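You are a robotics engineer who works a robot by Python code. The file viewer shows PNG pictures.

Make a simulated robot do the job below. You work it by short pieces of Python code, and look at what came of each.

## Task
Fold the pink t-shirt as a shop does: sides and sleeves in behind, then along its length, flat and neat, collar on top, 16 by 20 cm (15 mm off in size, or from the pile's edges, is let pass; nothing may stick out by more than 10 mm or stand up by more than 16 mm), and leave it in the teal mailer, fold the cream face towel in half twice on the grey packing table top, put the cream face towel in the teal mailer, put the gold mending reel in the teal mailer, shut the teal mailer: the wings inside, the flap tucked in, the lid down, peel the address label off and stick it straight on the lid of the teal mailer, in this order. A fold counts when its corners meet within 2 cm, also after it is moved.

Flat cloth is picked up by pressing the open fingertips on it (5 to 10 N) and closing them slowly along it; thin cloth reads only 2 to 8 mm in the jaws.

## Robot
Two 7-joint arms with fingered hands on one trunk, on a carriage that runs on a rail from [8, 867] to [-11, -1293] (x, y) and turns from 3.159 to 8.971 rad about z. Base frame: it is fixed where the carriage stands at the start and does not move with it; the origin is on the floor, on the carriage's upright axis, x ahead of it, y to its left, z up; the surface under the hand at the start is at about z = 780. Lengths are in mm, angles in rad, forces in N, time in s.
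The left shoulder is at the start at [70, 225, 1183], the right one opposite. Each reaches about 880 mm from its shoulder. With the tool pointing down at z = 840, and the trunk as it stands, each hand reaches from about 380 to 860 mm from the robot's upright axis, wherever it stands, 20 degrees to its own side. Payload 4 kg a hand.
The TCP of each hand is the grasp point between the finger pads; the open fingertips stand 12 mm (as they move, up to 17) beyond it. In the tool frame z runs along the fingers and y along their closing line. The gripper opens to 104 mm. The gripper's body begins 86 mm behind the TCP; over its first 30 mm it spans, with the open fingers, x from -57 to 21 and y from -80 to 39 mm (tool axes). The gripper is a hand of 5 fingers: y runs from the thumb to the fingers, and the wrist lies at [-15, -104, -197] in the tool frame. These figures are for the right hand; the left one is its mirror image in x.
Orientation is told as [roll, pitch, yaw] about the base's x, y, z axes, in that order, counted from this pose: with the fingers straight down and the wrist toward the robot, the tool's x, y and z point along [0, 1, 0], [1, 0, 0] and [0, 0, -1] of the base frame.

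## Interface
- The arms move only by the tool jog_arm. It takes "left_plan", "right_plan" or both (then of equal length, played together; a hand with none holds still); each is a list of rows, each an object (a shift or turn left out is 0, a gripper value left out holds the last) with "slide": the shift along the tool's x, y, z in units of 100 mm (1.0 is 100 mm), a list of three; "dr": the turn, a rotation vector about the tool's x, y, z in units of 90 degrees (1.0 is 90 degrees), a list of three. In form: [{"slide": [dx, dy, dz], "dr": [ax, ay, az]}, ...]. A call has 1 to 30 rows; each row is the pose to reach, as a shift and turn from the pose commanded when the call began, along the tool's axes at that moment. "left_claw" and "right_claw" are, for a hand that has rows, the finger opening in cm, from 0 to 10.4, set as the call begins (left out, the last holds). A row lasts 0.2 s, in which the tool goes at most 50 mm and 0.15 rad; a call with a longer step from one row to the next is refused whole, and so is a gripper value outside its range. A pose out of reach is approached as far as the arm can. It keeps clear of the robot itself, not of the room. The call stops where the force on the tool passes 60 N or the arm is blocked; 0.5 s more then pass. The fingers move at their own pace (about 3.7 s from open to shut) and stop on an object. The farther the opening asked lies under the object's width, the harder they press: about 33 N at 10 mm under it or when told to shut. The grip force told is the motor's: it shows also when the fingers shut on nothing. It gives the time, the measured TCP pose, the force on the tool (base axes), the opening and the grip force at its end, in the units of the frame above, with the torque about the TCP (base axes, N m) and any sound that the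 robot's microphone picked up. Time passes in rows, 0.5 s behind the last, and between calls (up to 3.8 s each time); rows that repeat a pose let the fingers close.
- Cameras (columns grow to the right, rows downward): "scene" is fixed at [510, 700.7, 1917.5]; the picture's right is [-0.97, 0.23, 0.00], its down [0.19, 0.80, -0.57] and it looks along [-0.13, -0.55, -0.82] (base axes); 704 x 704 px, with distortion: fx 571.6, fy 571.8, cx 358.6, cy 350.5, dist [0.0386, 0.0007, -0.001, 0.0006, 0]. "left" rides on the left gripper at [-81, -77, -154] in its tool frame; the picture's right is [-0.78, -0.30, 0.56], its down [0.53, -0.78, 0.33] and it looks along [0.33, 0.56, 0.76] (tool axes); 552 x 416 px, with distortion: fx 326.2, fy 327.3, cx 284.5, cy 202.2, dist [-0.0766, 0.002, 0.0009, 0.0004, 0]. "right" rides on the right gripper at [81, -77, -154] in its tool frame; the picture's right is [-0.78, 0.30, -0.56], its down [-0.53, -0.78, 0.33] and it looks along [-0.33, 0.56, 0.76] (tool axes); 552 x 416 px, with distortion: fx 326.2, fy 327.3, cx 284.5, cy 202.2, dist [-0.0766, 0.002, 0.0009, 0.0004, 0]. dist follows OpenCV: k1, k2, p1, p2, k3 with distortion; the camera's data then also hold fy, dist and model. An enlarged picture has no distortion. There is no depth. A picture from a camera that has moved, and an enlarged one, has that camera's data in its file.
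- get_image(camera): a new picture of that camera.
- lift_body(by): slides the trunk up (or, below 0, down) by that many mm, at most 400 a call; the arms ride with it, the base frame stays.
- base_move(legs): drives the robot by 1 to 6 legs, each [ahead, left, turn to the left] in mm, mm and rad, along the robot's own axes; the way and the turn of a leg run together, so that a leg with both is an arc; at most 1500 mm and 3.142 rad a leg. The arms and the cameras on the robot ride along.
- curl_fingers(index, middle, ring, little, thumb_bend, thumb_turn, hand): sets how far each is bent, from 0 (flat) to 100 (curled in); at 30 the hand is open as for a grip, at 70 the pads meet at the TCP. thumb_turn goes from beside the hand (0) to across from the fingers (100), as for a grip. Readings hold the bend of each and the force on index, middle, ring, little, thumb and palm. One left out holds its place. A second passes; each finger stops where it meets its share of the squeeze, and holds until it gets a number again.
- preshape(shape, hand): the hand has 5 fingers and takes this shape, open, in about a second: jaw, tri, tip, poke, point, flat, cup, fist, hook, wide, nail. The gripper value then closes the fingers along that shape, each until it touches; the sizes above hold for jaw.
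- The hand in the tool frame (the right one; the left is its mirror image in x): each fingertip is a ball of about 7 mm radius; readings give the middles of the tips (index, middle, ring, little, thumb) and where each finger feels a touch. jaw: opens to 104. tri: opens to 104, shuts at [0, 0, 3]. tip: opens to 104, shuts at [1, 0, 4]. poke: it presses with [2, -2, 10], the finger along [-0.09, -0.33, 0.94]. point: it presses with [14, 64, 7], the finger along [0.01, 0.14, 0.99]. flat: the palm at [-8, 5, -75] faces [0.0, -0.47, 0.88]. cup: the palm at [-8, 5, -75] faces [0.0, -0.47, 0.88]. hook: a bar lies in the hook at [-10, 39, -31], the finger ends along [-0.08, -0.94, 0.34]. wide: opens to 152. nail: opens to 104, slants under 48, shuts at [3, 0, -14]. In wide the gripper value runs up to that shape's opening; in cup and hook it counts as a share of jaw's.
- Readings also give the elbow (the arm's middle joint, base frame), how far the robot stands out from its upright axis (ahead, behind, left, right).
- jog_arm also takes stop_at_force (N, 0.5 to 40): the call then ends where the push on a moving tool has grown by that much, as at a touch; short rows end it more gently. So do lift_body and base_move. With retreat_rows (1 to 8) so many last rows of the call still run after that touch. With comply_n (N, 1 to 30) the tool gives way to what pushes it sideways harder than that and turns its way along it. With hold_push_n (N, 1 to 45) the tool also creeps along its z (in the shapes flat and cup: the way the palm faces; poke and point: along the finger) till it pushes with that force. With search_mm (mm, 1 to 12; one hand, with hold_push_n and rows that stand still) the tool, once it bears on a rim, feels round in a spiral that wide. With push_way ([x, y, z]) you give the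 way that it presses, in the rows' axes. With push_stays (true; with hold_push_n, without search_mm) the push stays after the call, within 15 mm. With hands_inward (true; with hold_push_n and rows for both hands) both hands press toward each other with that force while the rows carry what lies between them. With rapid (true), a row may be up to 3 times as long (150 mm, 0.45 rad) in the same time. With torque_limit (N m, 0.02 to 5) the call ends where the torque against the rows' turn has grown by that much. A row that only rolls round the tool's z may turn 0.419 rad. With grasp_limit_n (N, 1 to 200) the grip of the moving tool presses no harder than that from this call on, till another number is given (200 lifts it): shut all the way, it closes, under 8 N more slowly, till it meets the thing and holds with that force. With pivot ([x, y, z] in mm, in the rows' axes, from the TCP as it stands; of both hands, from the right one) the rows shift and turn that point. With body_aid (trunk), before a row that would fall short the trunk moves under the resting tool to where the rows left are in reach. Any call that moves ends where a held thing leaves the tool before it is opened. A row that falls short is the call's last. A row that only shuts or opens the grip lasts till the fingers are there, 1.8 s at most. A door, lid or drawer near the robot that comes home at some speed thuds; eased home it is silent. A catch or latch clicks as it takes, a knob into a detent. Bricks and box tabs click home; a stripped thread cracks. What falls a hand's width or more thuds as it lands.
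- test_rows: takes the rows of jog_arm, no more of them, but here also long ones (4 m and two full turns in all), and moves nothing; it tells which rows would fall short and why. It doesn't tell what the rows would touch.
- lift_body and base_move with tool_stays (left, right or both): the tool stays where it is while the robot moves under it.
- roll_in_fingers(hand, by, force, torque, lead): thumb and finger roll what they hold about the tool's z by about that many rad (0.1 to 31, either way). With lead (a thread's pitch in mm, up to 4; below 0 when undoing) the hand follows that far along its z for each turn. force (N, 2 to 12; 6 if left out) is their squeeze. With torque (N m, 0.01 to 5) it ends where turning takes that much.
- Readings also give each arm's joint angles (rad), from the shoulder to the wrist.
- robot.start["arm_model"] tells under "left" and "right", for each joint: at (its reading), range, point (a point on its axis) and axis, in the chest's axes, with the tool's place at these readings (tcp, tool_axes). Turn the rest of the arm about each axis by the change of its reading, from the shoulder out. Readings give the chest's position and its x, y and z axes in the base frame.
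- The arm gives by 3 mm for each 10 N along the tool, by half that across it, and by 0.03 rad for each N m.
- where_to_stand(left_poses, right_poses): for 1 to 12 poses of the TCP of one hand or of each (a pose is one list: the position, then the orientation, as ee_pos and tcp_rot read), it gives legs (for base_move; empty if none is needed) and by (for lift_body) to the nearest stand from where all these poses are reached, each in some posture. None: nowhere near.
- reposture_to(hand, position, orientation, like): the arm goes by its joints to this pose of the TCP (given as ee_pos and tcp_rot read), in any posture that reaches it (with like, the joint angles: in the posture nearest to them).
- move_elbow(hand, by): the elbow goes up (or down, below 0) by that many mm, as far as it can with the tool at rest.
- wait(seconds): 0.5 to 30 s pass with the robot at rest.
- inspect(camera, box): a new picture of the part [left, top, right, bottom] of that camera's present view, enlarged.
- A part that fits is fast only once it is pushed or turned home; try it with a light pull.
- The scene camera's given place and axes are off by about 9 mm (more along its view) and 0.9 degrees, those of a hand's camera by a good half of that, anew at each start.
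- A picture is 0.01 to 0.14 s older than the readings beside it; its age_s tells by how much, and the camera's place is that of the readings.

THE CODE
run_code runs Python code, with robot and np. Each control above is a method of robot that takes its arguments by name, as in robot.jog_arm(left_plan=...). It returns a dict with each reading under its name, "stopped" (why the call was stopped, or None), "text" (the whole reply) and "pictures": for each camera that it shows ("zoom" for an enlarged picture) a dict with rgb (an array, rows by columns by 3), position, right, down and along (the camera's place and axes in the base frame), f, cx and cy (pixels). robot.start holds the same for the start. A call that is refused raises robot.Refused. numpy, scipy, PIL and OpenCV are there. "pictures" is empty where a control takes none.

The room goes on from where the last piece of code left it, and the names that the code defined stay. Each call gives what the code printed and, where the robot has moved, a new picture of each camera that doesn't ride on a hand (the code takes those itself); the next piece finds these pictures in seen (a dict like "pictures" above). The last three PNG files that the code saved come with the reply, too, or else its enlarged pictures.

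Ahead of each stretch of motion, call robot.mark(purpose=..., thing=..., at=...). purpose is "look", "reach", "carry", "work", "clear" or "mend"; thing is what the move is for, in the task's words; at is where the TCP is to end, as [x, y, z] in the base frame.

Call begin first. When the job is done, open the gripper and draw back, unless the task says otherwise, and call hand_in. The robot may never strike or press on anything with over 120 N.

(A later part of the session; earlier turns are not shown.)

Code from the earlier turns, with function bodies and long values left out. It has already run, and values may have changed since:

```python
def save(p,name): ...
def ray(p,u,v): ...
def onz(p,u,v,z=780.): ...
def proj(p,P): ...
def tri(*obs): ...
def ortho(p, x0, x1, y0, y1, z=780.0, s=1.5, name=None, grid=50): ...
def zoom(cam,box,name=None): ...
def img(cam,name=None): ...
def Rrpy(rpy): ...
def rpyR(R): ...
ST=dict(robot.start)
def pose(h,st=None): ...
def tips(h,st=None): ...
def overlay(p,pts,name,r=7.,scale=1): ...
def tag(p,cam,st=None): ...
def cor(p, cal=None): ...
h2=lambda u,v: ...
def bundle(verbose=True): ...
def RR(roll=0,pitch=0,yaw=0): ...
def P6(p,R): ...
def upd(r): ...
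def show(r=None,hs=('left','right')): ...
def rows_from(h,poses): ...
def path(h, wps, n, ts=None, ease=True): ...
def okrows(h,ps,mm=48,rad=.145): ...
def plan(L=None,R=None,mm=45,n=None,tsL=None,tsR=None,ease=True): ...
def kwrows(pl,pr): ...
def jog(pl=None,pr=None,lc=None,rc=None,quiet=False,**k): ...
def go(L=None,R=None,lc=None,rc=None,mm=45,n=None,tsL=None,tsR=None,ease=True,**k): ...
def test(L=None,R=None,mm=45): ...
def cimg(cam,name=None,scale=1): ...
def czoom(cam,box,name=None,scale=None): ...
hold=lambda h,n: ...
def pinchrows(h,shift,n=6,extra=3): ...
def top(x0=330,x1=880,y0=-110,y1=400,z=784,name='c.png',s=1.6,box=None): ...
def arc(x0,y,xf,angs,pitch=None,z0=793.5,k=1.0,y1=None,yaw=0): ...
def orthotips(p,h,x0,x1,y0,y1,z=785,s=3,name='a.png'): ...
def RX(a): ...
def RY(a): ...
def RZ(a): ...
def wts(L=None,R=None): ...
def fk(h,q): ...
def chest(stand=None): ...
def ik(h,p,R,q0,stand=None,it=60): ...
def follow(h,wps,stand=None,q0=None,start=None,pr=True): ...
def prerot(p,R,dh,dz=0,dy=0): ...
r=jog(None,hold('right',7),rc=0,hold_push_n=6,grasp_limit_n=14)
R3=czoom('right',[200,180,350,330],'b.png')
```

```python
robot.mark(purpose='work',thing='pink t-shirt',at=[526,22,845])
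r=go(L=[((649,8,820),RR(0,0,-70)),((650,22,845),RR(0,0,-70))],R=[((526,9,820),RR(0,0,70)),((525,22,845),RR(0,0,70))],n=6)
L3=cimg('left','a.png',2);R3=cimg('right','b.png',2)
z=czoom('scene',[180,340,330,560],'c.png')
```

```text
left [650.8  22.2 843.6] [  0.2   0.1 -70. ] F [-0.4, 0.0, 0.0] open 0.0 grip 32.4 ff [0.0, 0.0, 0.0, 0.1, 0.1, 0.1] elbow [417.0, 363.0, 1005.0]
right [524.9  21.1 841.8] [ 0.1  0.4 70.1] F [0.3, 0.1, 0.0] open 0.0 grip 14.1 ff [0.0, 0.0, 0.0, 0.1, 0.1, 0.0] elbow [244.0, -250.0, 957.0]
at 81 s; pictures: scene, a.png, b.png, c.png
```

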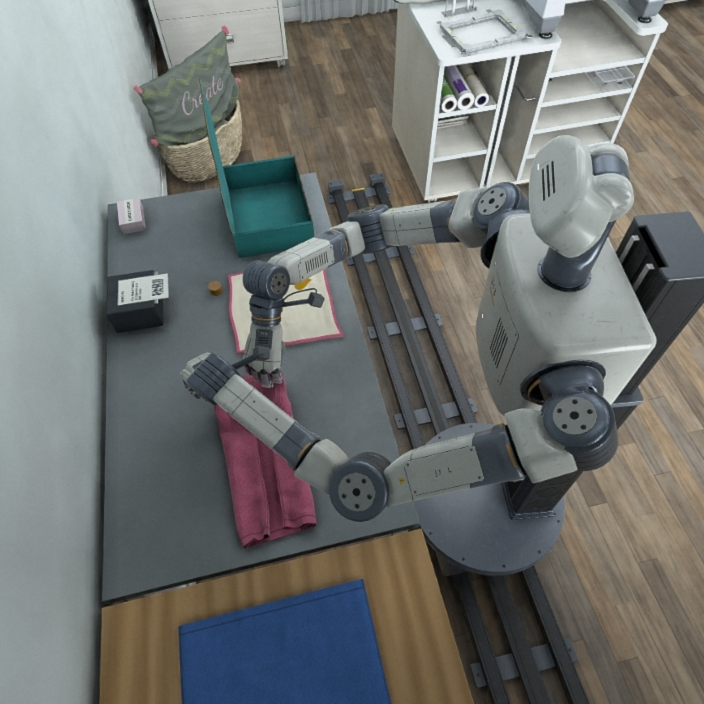

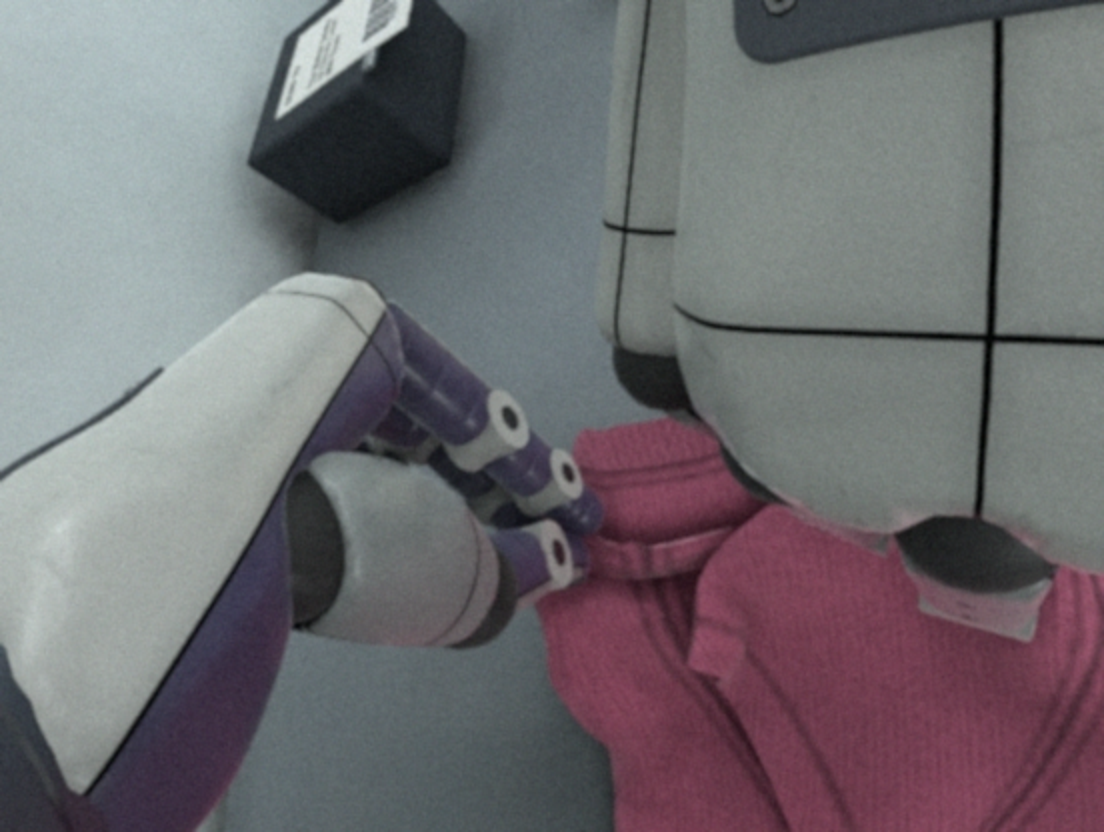

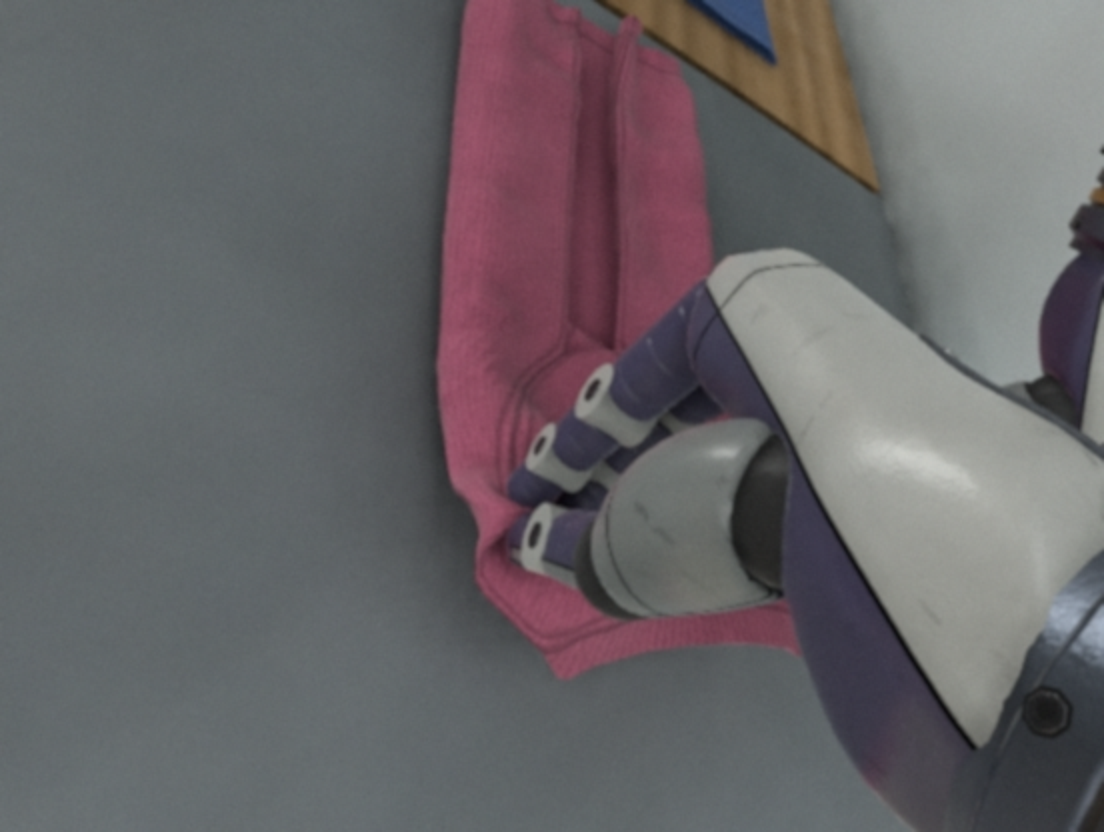

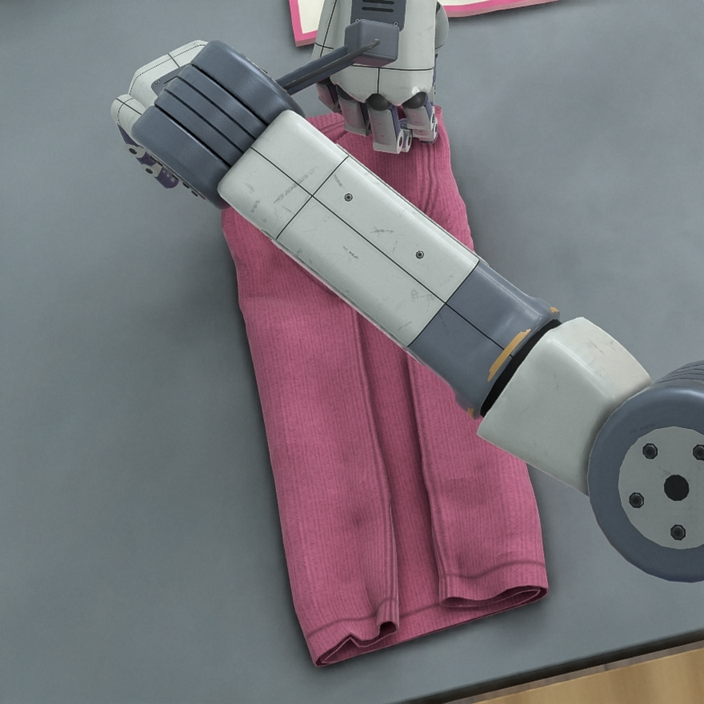

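```python
print(onz(cor(z),315,667,785),onz(cor(z),549,592,787))
robot.mark(purpose='work',thing='pink t-shirt',at=[519,190,925])
ts=[.33,.66,1]
Lw=[((649,65,892),RX(-3)@RR(0,0,-70)),((647,125,923),RX(-8)@RR(0,0,-70)),((644,190,925),RX(-15)@RR(0,0,-70))]
Rw=[((524,63,892),RX(-3)@RR(0,0,70)),((522,122,923),RX(-8)@RR(0,0,70)),((519,186,925),RX(-15)@RR(0,0,70))]
r=go(L=Lw,R=Rw,n=12,tsL=ts,tsR=ts)
L3=cimg('left','a.png',2);R3=cimg('right','b.png',2)
z=czoom('scene',[180,380,340,570],'c.png')
```

```text
[649.6 346.8 785. ] [505.4 337.2 787. ]
left [643.4 190.2 924.1] [ -5.7 -14.2 -69.2] F [-0.7, -0.2, -0.3] open 0.0 grip 33.3 ff [0.0, 0.1, 0.0, 0.0, 0.0, 0.0] elbow [383.0, 527.0, 983.0]
right [519.5 185.7 924.4] [-5.2 13.8 69.4] F [0.1, 0.0, -0.2] open 0.0 grip 13.8 ff [0.0, 0.0, 0.0, 0.0, 0.0, 0.0] elbow [350.0, -120.0, 1018.0]
at 84 s; pictures: scene, a.png, b.png, c.png
```

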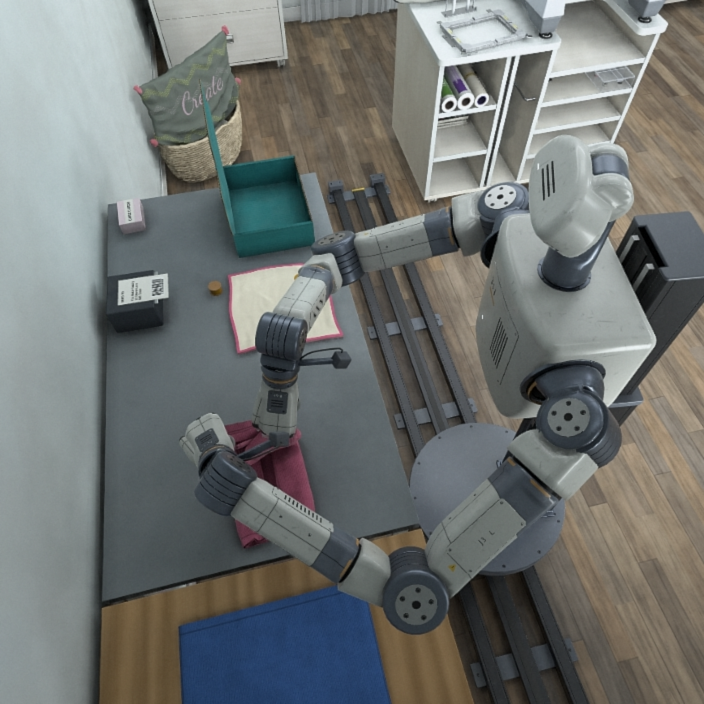

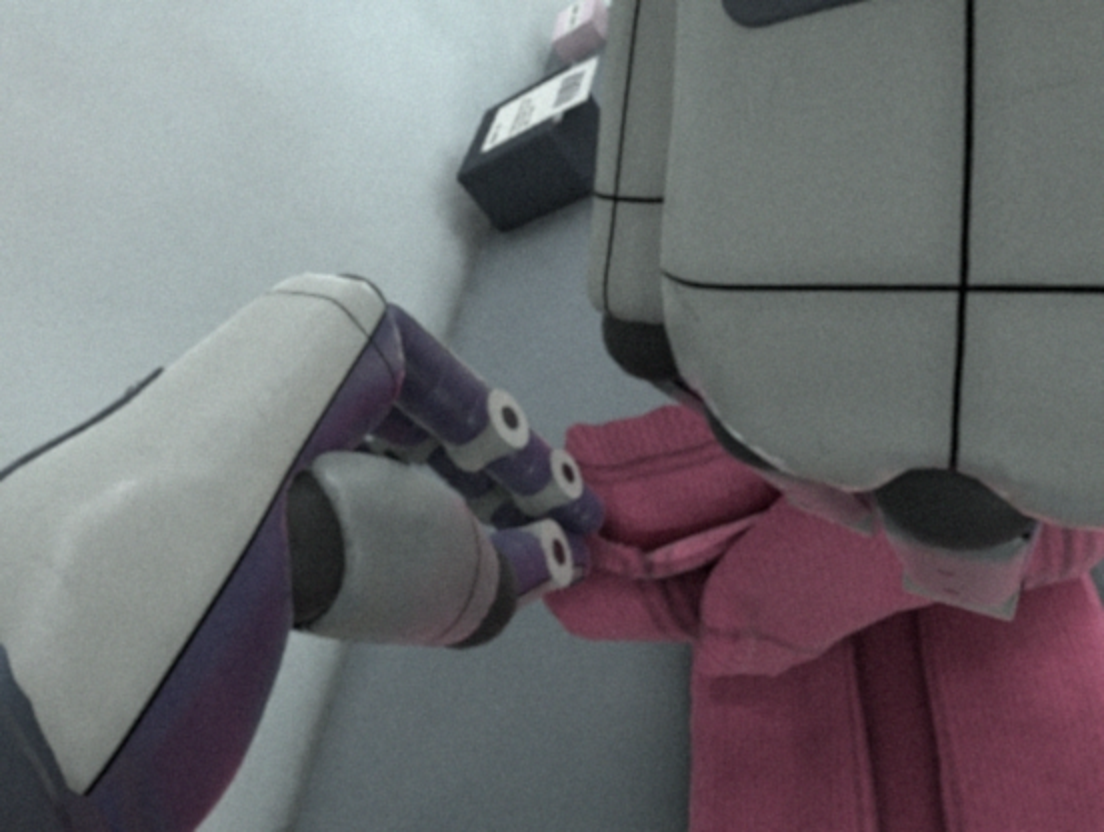

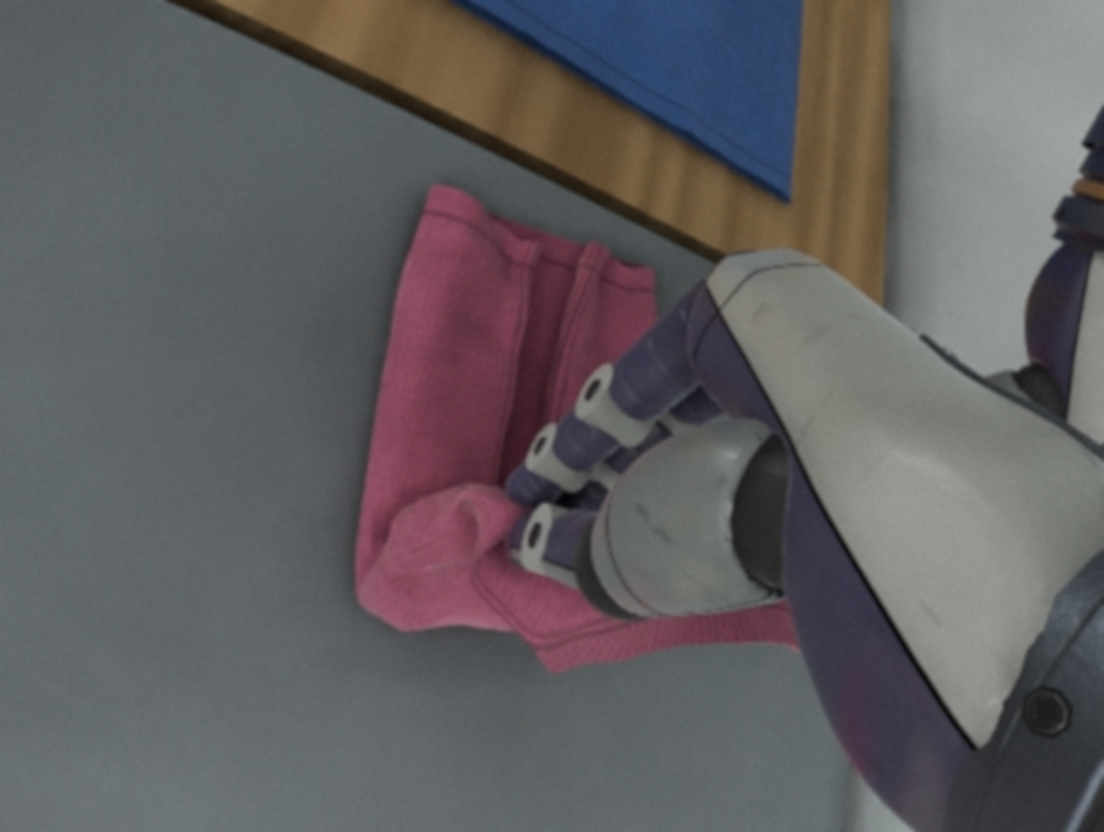

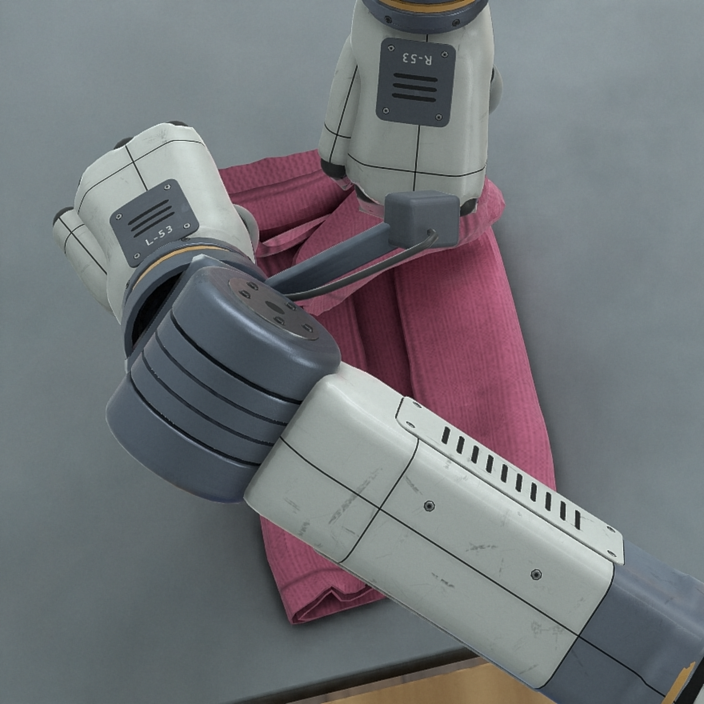

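```python
print(onz(cor(R3),*h2(357,590),790),onz(cor(R3),*h2(405,630),790),onz(cor(R3),*h2(434,185),790),onz(cor(R3),*h2(655,268),790))
for ln in (45,55):
    Lw=[((642,235,890),RX(-ln*.65)@RR(0,0,-70)),((640,262,848),RX(-ln)@RR(0,0,-70))]
    Rw=[((519,218,888),RX(-ln*.65)@RR(0,0,70)),((518,240,846),RX(-ln)@RR(0,0,70))]
    follow('left',Lw);follow('right',Rw); test(L=Lw,R=Rw)
```

```text
[509.7 141.9 790. ] [535.3 126.3 790. ] [505.5 338.2 790. ] [649.5 346.5 790. ]
left [642 235 890] err 0.0 q [0.77, 0.61, -0.57, 1.4, 1.72, -1.08, -0.77] elb [339. 557. 941.] wr [ 620.  421. 1012.]
left [640 262 848] err 0.0 q [0.59, 0.54, -0.36, 1.22, 1.98, -1.13, -1.13] elb [306. 544. 898.] wr [618. 474. 915.]
right [519 218 888] err 0.0 q [1.3, -0.03, -1.3, 1.4, 1.09, -1.61, -0.09] elb [ 368.  -62. 1048.] wr [ 497.  224. 1111.]
right [518 240 846] err 0.0 q [1.36, -0.25, -1.53, 1.12, 1.09, -1.65, -0.1] elb [ 368.   13. 1065.] wr [ 496.  306. 1058.]
5 every row is in reach
left fingertips at the last pose, as now bent (base frame): [[635.0, 256.0, 849.0], [653.0, 260.0, 845.0], [667.0, 269.0, 842.0], [682.0, 280.0, 848.0], [641.0, 265.0, 841.0]]
right fingertips at the last pose, as now bent (base frame): [[515.0, 242.0, 837.0], [530.0, 237.0, 842.0], [544.0, 233.0, 853.0], [559.0, 239.0, 863.0], [517.0, 232.0, 848.0]]
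left [642 235 890] err 0.0 q [0.71, 0.59, -0.5, 1.37, 1.82, -1.07, -0.87] elb [329. 553. 927.] wr [620. 434. 990.]
left [640 262 848] err 0.0 q [0.55, 0.46, -0.26, 1.12, 2.09, -1.21, -1.25] elb [300. 523. 882.] wr [618. 483. 877.]
right [519 218 888] err 0.0 q [1.34, -0.09, -1.36, 1.33, 1.09, -1.67, -0.09] elb [ 371.  -42. 1061.] wr [ 497.  249. 1108.]
right [518 240 846] err 0.0 q [1.39, -0.37, -1.62, 0.95, 1.1, -1.72, -0.14] elb [ 360.   54. 1075.] wr [ 496.  342. 1044.]
7 every row is in reach
left fingertips at the last pose, as now bent (base frame): [[635.0, 256.0, 850.0], [653.0, 260.0, 845.0], [667.0, 268.0, 841.0], [682.0, 279.0, 845.0], [641.0, 264.0, 841.0]]
right fingertips at the last pose, as now bent (base frame): [[515.0, 240.0, 837.0], [530.0, 236.0, 842.0], [544.0, 235.0, 854.0], [559.0, 243.0, 863.0], [517.0, 233.0, 850.0]]
at 84 s; pictures: scene
```

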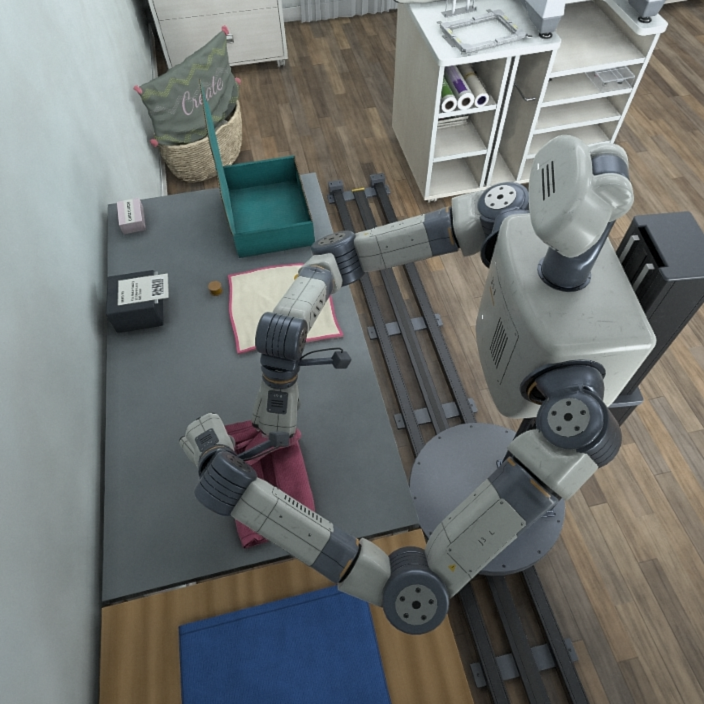

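```python
robot.mark(purpose='work',thing='pink t-shirt',at=[518,240,848])
ln=55
Lw=[((642,234,892),RX(-ln*.65)@RR(0,0,-70)),((640,260,850),RX(-ln)@RR(0,0,-70))]
Rw=[((519,218,890),RX(-ln*.65)@RR(0,0,70)),((518,240,848),RX(-ln)@RR(0,0,70))]
r=go(L=Lw,R=Rw,n=11,tsL=[.5,1],tsR=[.5,1])
L3=cimg('left','a.png',2);R3=cimg('right','b.png',2)
z=czoom('scene',[180,400,340,570],'c.png')
```

```text
left [640.9 260.5 850.7] [-26.1 -50.3 -57.4] F [-0.9, -0.8, -0.9] open 0.0 grip 33.3 ff [0.0, 0.0, 0.1, 0.1, 0.0, 0.1] elbow [301.0, 527.0, 885.0]
right [517.3 239.5 848.8] [-26.3  50.2  57.2] F [0.0, -0.2, -0.6] open 0.0 grip 14.0 ff [0.0, 0.0, 0.0, 0.1, 0.0, 0.0] elbow [361.0, 52.0, 1076.0]
at 88 s; pictures: scene, a.png, b.png, c.png
```

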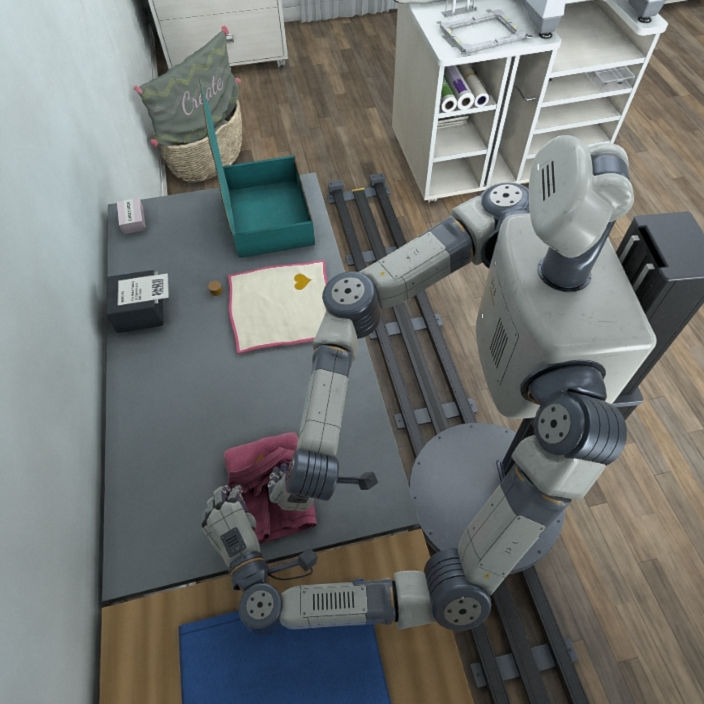

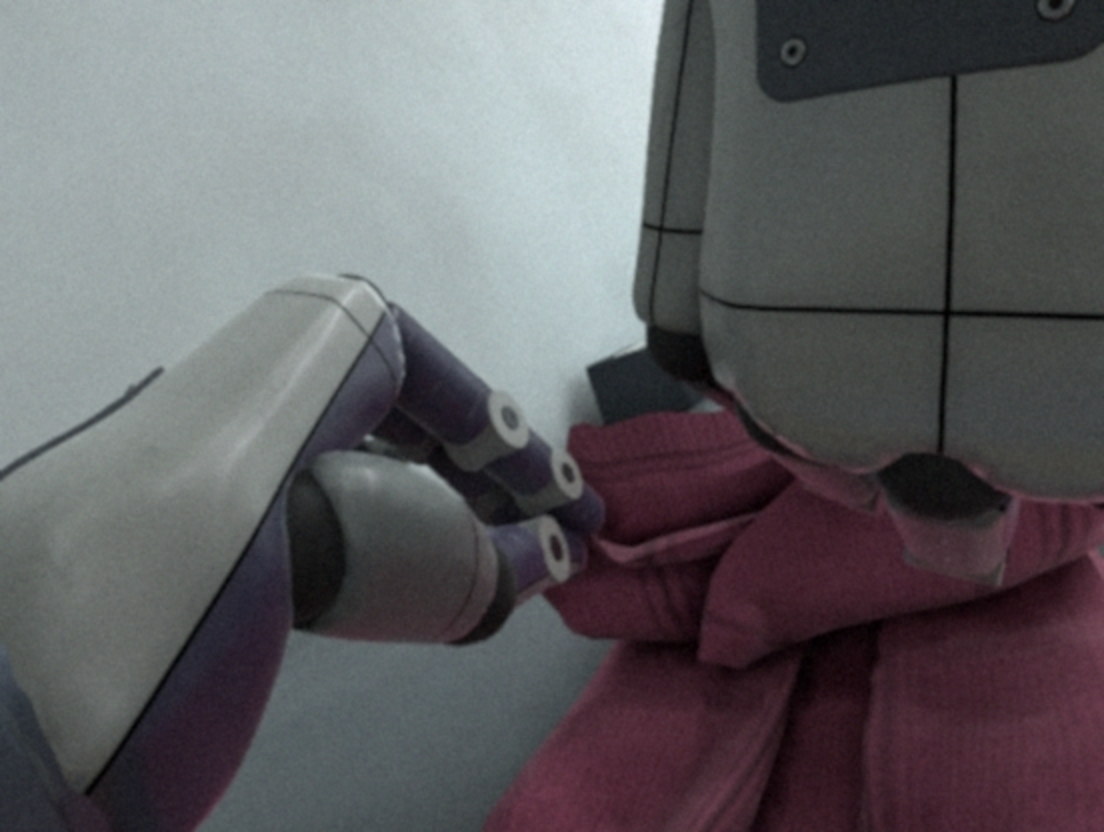

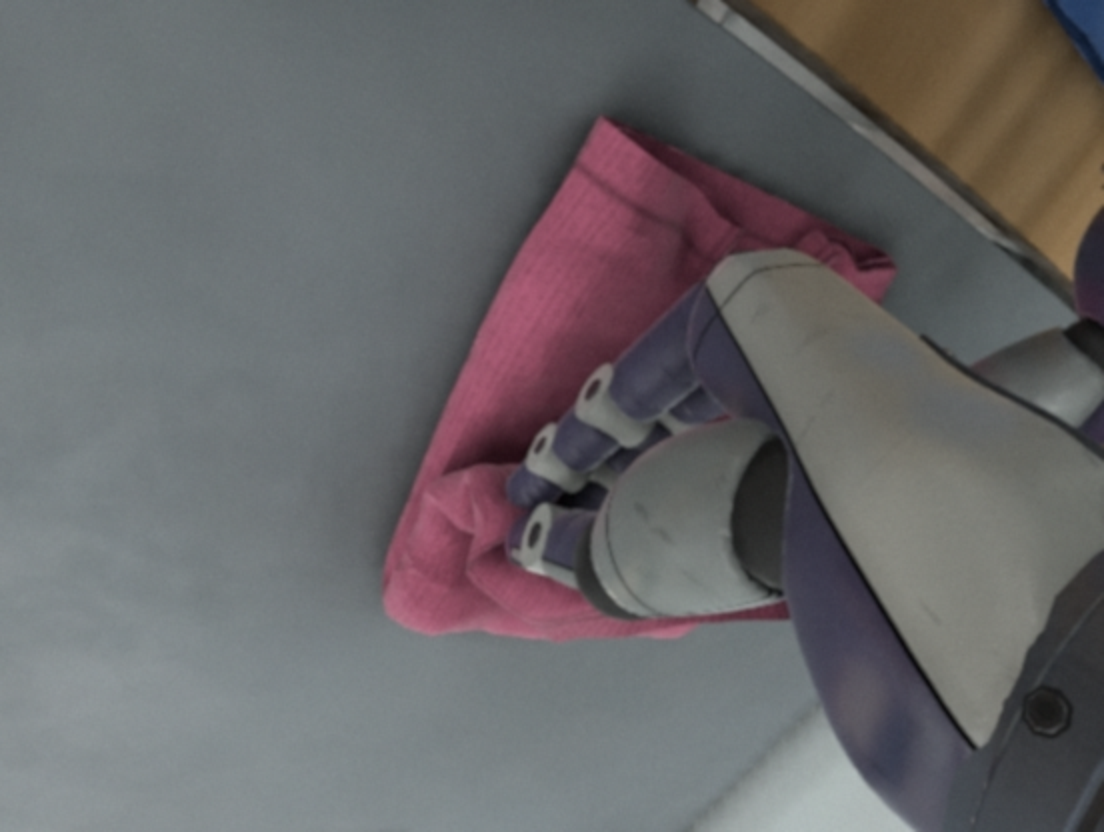

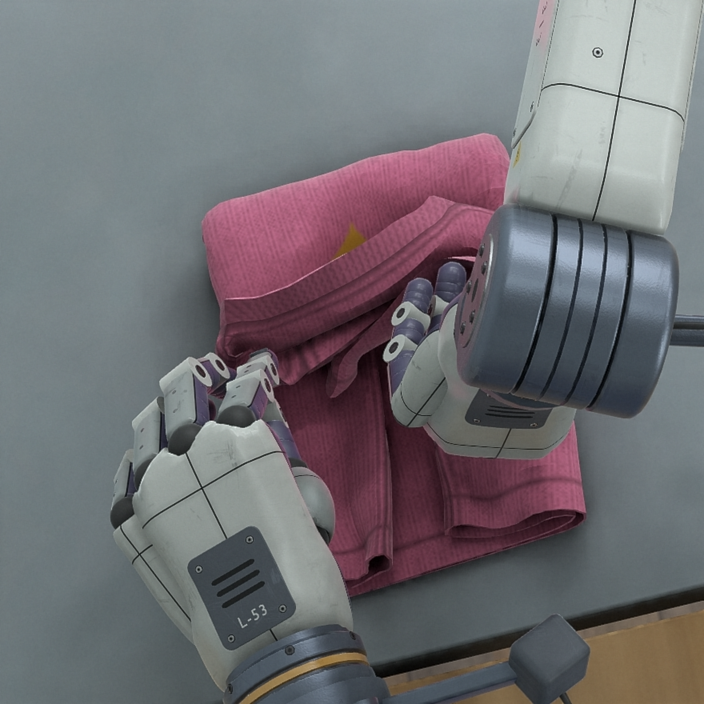

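```python
p,im=top(450,720,90,400,z=797,name='c.png',s=3)
L4=czoom('left',[260,180,552,400],'a.png')
orthotips(R3,['right'],450,720,90,400,z=795,name='b.png',s=3)
```

```text
at 88 s; pictures: c.png, a.png, b.png
```

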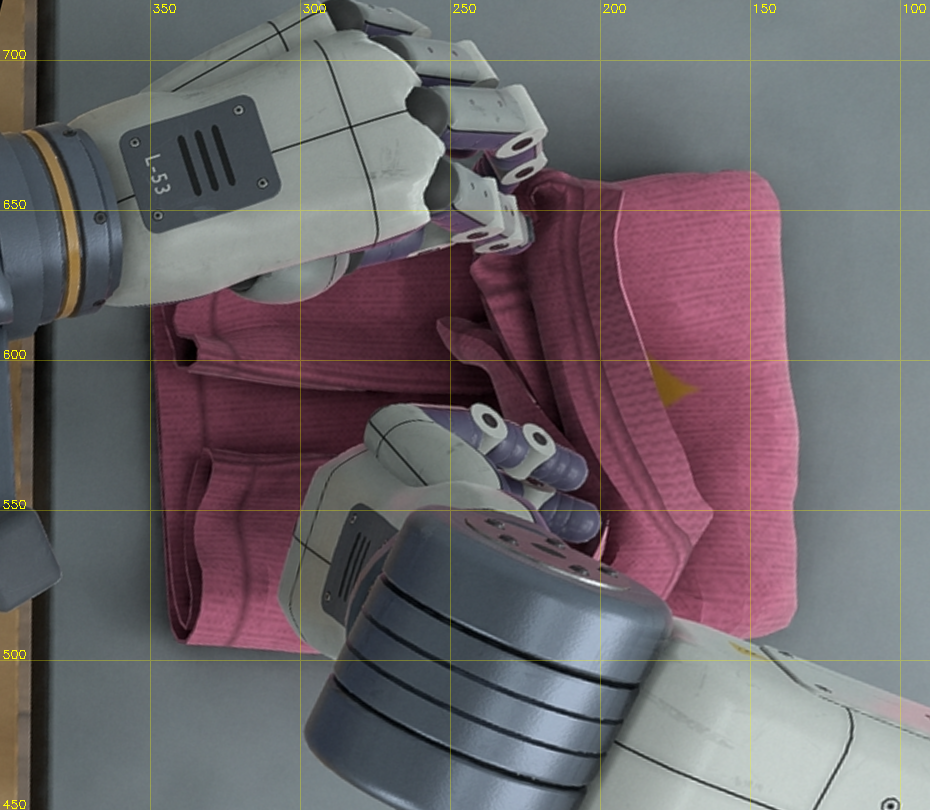

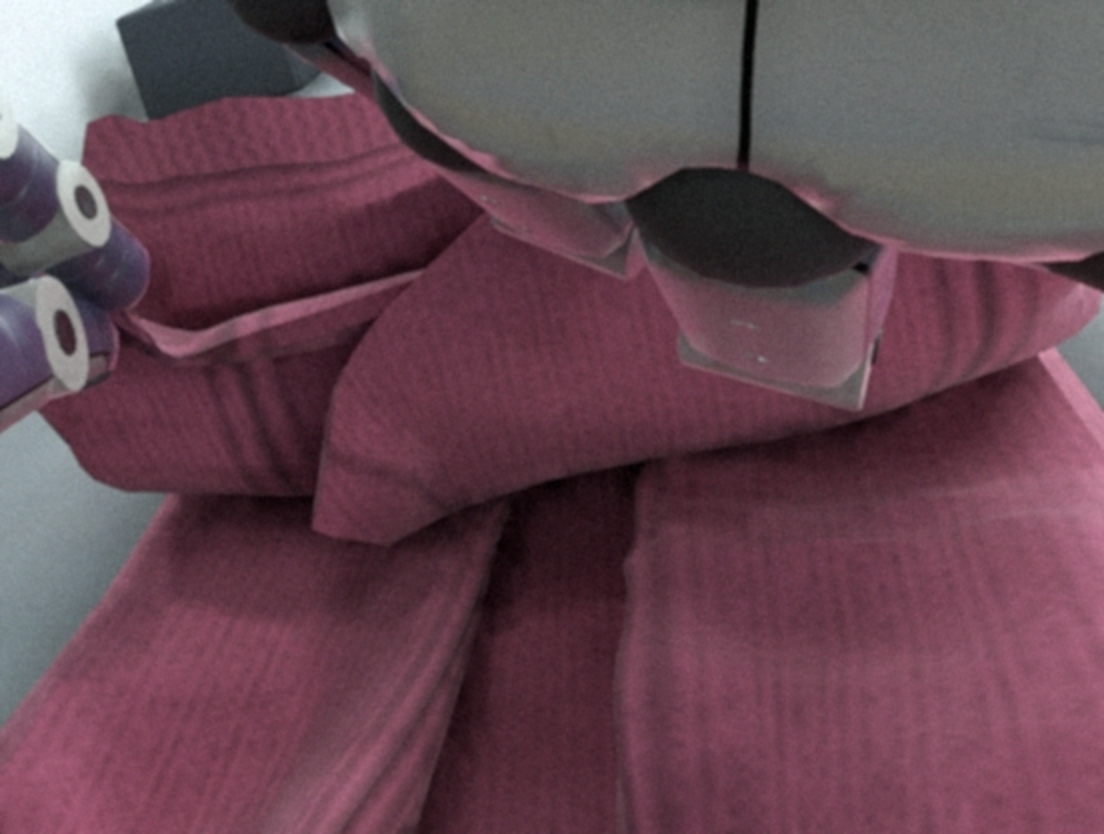

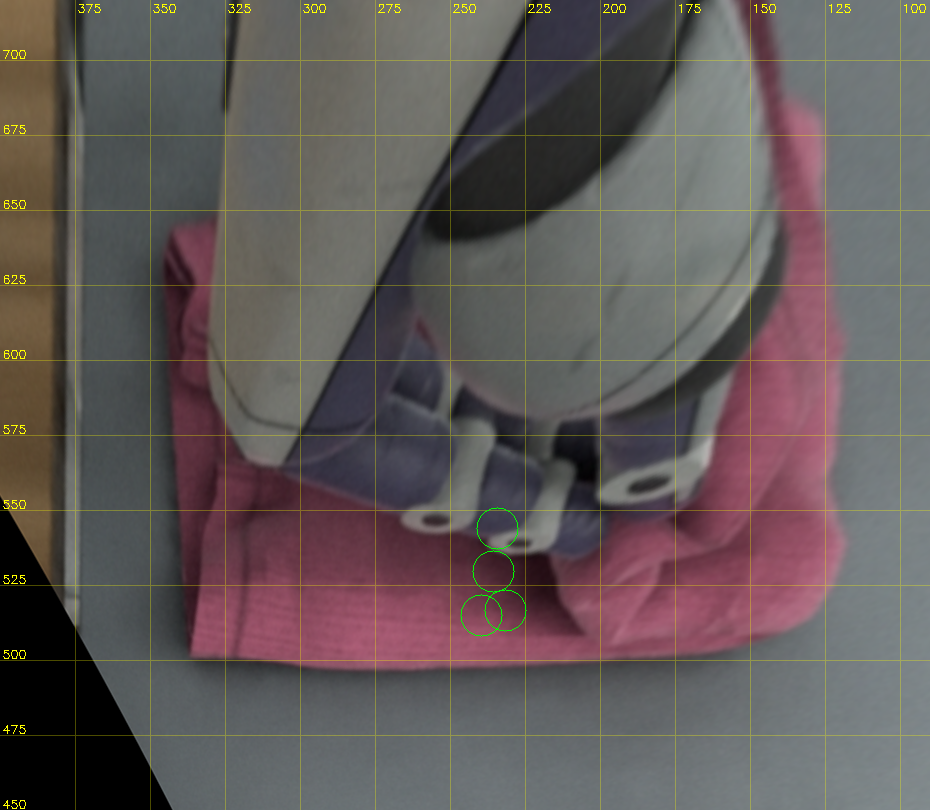

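```python
robot.mark(purpose='work',thing='pink t-shirt',at=[518,249,847])
r=go(L=[((640,268,849),RX(-57)@RR(0,0,-70))],R=[((518,249,847),RX(-55)@RR(0,0,70))],n=2)
robot.mark(purpose='clear',thing='pink t-shirt',at=[518,325,925])
Lw=[((640,270,850),RX(-57)@RR(0,0,-70)),((640,315,880),RX(-48)@RR(0,0,-70)),((640,350,925),RX(-30)@RR(0,0,-70))]
Rw=[((518,251,848),RX(-55)@RR(0,0,70)),((518,294,880),RX(-44)@RR(0,0,70)),((518,328,925),RX(-26)@RR(0,0,70))]
pl,pr=plan(Lw,Rw,n=8,tsL=[.3,.62,1],tsR=[.3,.62,1],ease=False)
t=robot.test_rows(**kwrows(pl,pr)); print(t['text'][:200], okrows('left',pl),okrows('right',pr))
if 'every row' in t['text']:
    r=jog(pl,pr,lc=24,rc=24)
    p,im=top(450,720,90,400,z=800,name='c.png',s=3)
    L3=cimg('left','a.png',2);R3=cimg('right','b.png',2)
```

```text
left [640.4 263.6 849.6] [-26.6 -51.3 -57. ] F [-0.9, -1.0, -0.8] open 0.0 grip 33.4 ff [0.0, 0.0, 0.0, 0.0, 0.0, 0.0] elbow [300.0, 526.0, 883.0]
right [517.3 239.4 848.9] [-26.2  50.1  57.3] F [0.0, -0.3, -0.4] open 0.0 grip 13.6 ff [0.0, 0.0, 0.0, 0.0, 0.0, 0.0] elbow [361.0, 52.0, 1077.0]
right hand would fall short: row 2, 3, 4, 5, 6 (row 2: the arm would meet the robot's body; short by 8.0 mm and 0.0 rad; another posture of the arm reaches the last pose; with body_aid the robot looks True True
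at 88 s; pictures: scene
```

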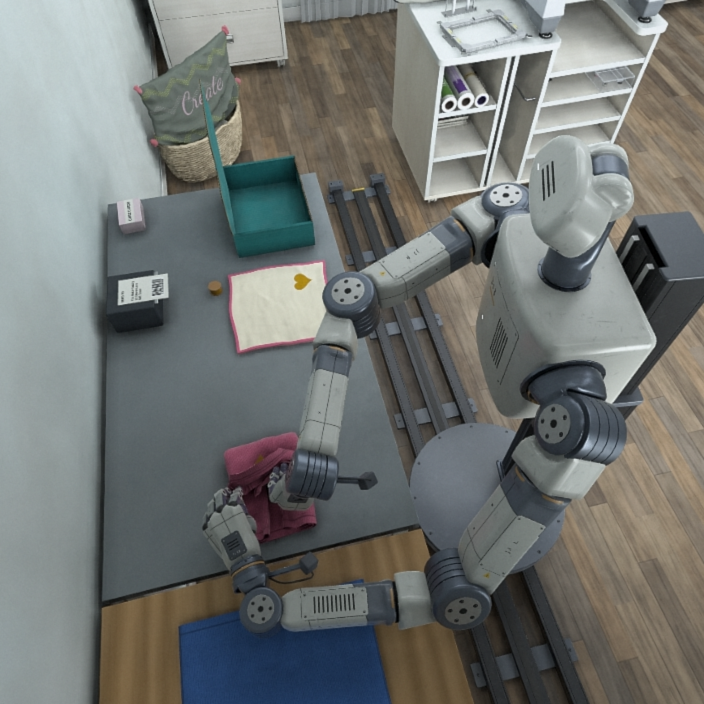

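```python
def drive(dy,dh=0.,**k):
    hd=ST['robot x, y, heading'][2]; v=RZ(-np.degrees(hd))@np.array([0.0088*dy,dy,0.]); legs=[]
    if abs(dy)>0: legs.append([float(v[0]),float(v[1]),0.])
    if abs(dh)>0: legs.append([0.,0.,float(dh)])
    r=upd(robot.base_move(legs=legs,**k)); show(r); print(ST['chest position'],ST['robot x, y, heading']); return r
robot.mark(purpose='work',thing='pink t-shirt',at=[518,240,848])
r=drive(110,tool_stays='both')
Lw=[((640,268,849),RX(-57)@RR(0,0,-70)),((640,315,880),RX(-48)@RR(0,0,-70)),((640,350,925),RX(-30)@RR(0,0,-70))]
Rw=[((518,249,847),RX(-56)@RR(0,0,70)),((518,294,880),RX(-46)@RR(0,0,70)),((518,328,925),RX(-28)@RR(0,0,70))]
t=test(Lw,Rw)
p,im=top(450,720,90,400,z=797,name='c.png',s=3)
```

```text
left [640.2 261.5 849.6] [-26.5 -51.2 -57.2] F [-0.9, -0.7, -0.7] open 0.0 grip 33.5 ff [0.1, 0.0, 0.0, 0.0, 0.0, 0.0] elbow [314.0, 582.0, 873.0]
right [517.9 237.5 848.9] [-26.2  50.1  57.2] F [-0.2, -0.6, -0.5] open 0.0 grip 14.4 ff [0.0, 0.0, 0.0, 0.0, 0.1, 0.1] elbow [374.0, 45.0, 1072.0]
[2.8, 298.9, 1132.9] [4.0, 300.1, -0.139]
5 every row is in reach
left fingertips at the last pose, as now bent (base frame): [[635.0, 345.0, 923.0], [653.0, 349.0, 921.0], [667.0, 359.0, 920.0], [682.0, 367.0, 929.0], [643.0, 354.0, 919.0]]
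right fingertips at the last pose, as now bent (base frame): [[516.0, 332.0, 917.0], [530.0, 327.0, 920.0], [545.0, 320.0, 929.0], [560.0, 323.0, 941.0], [518.0, 320.0, 925.0]]
at 91 s; pictures: scene, c.png
```

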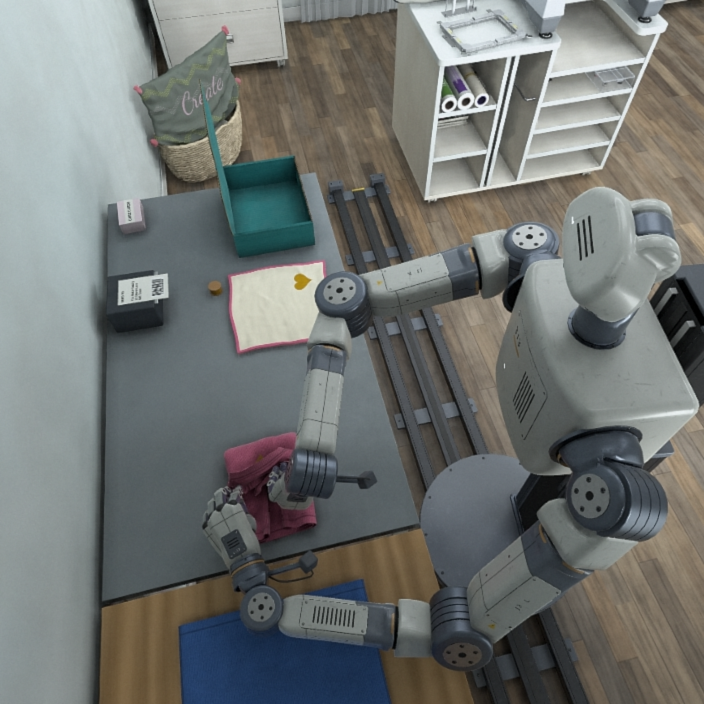

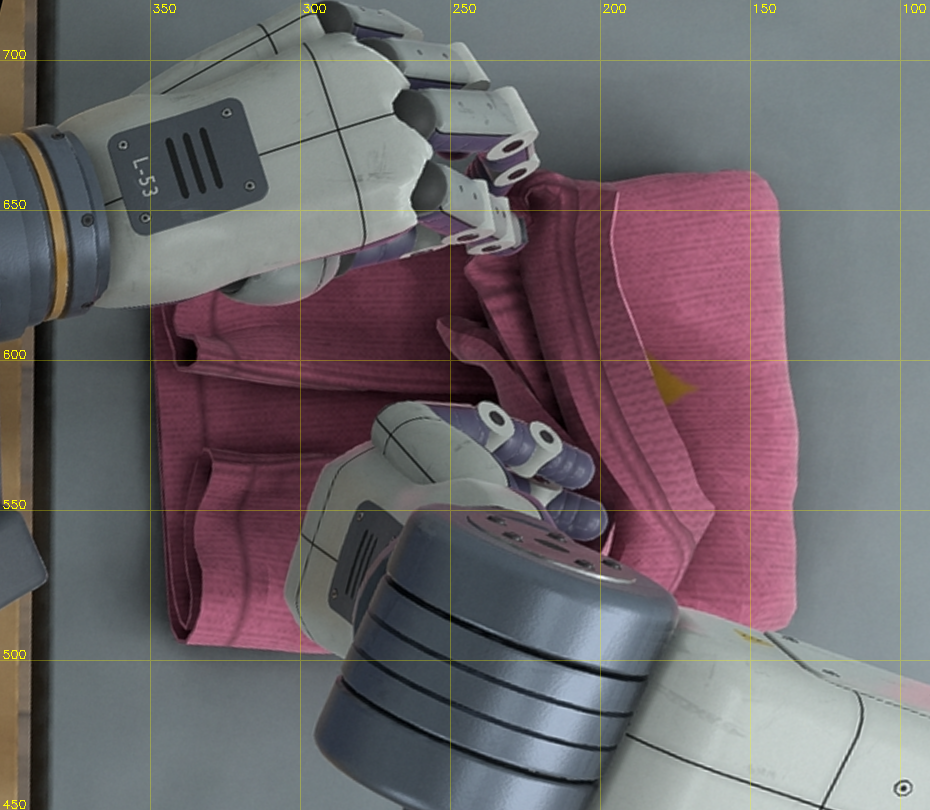

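```python
robot.mark(purpose='work',thing='pink t-shirt',at=[518,250,848])
r=go(L=[((640,268,850),RX(-57)@RR(0,0,-70))],R=[((518,250,848),RX(-57)@RR(0,0,70))],n=2)
robot.mark(purpose='clear',thing='pink t-shirt',at=[518,328,925])
Lw=[((640,270,851),RX(-57)@RR(0,0,-70)),((640,315,880),RX(-48)@RR(0,0,-70)),((640,350,925),RX(-30)@RR(0,0,-70))]
Rw=[((518,252,849),RX(-57)@RR(0,0,70)),((518,296,880),RX(-47)@RR(0,0,70)),((518,330,925),RX(-29)@RR(0,0,70))]
pl,pr=plan(Lw,Rw,n=8,tsL=[.3,.62,1],tsR=[.3,.62,1],ease=False)
r=jog(pl,pr,lc=24,rc=24)
p,im=top(450,720,90,400,z=800,name='c.png',s=3)
L3=cimg('left','a.png',2);R3=cimg('right','b.png',2)
```

```text
left [640.6 268.2 849.4] [-27.8 -51.9 -56.2] F [-0.8, -0.6, -0.8] open 0.0 grip 32.5 ff [0.0, 0.0, 0.0, 0.1, 0.0, 0.1] elbow [312.0, 583.0, 872.0]
right [518.1 249.9 848. ] [-28.1  52.   56.2] F [-0.2, -0.5, -0.5] open 0.0 grip 14.3 ff [0.1, 0.0, 0.0, 0.0, 0.1, 0.0] elbow [375.0, 64.0, 1072.0]
left [639.5 349.3 925.5] [-11.2 -28.1 -67. ] F [-0.6, -0.3, -0.3] open 25.2 grip 0.1 ff [0.1, 0.0, 0.0, 0.1, 0.1, 0.0] elbow [343.0, 677.0, 953.9]
right [518.8 330.  924.7] [-10.6  27.1  67.3] F [0.0, -0.1, -0.4] open 23.9 grip 0.0 ff [0.0, 0.0, 0.1, 0.0, 0.0, 0.0] elbow [378.0, 40.0, 1112.0]
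at 95 s; pictures: scene, c.png, a.png, b.png
```

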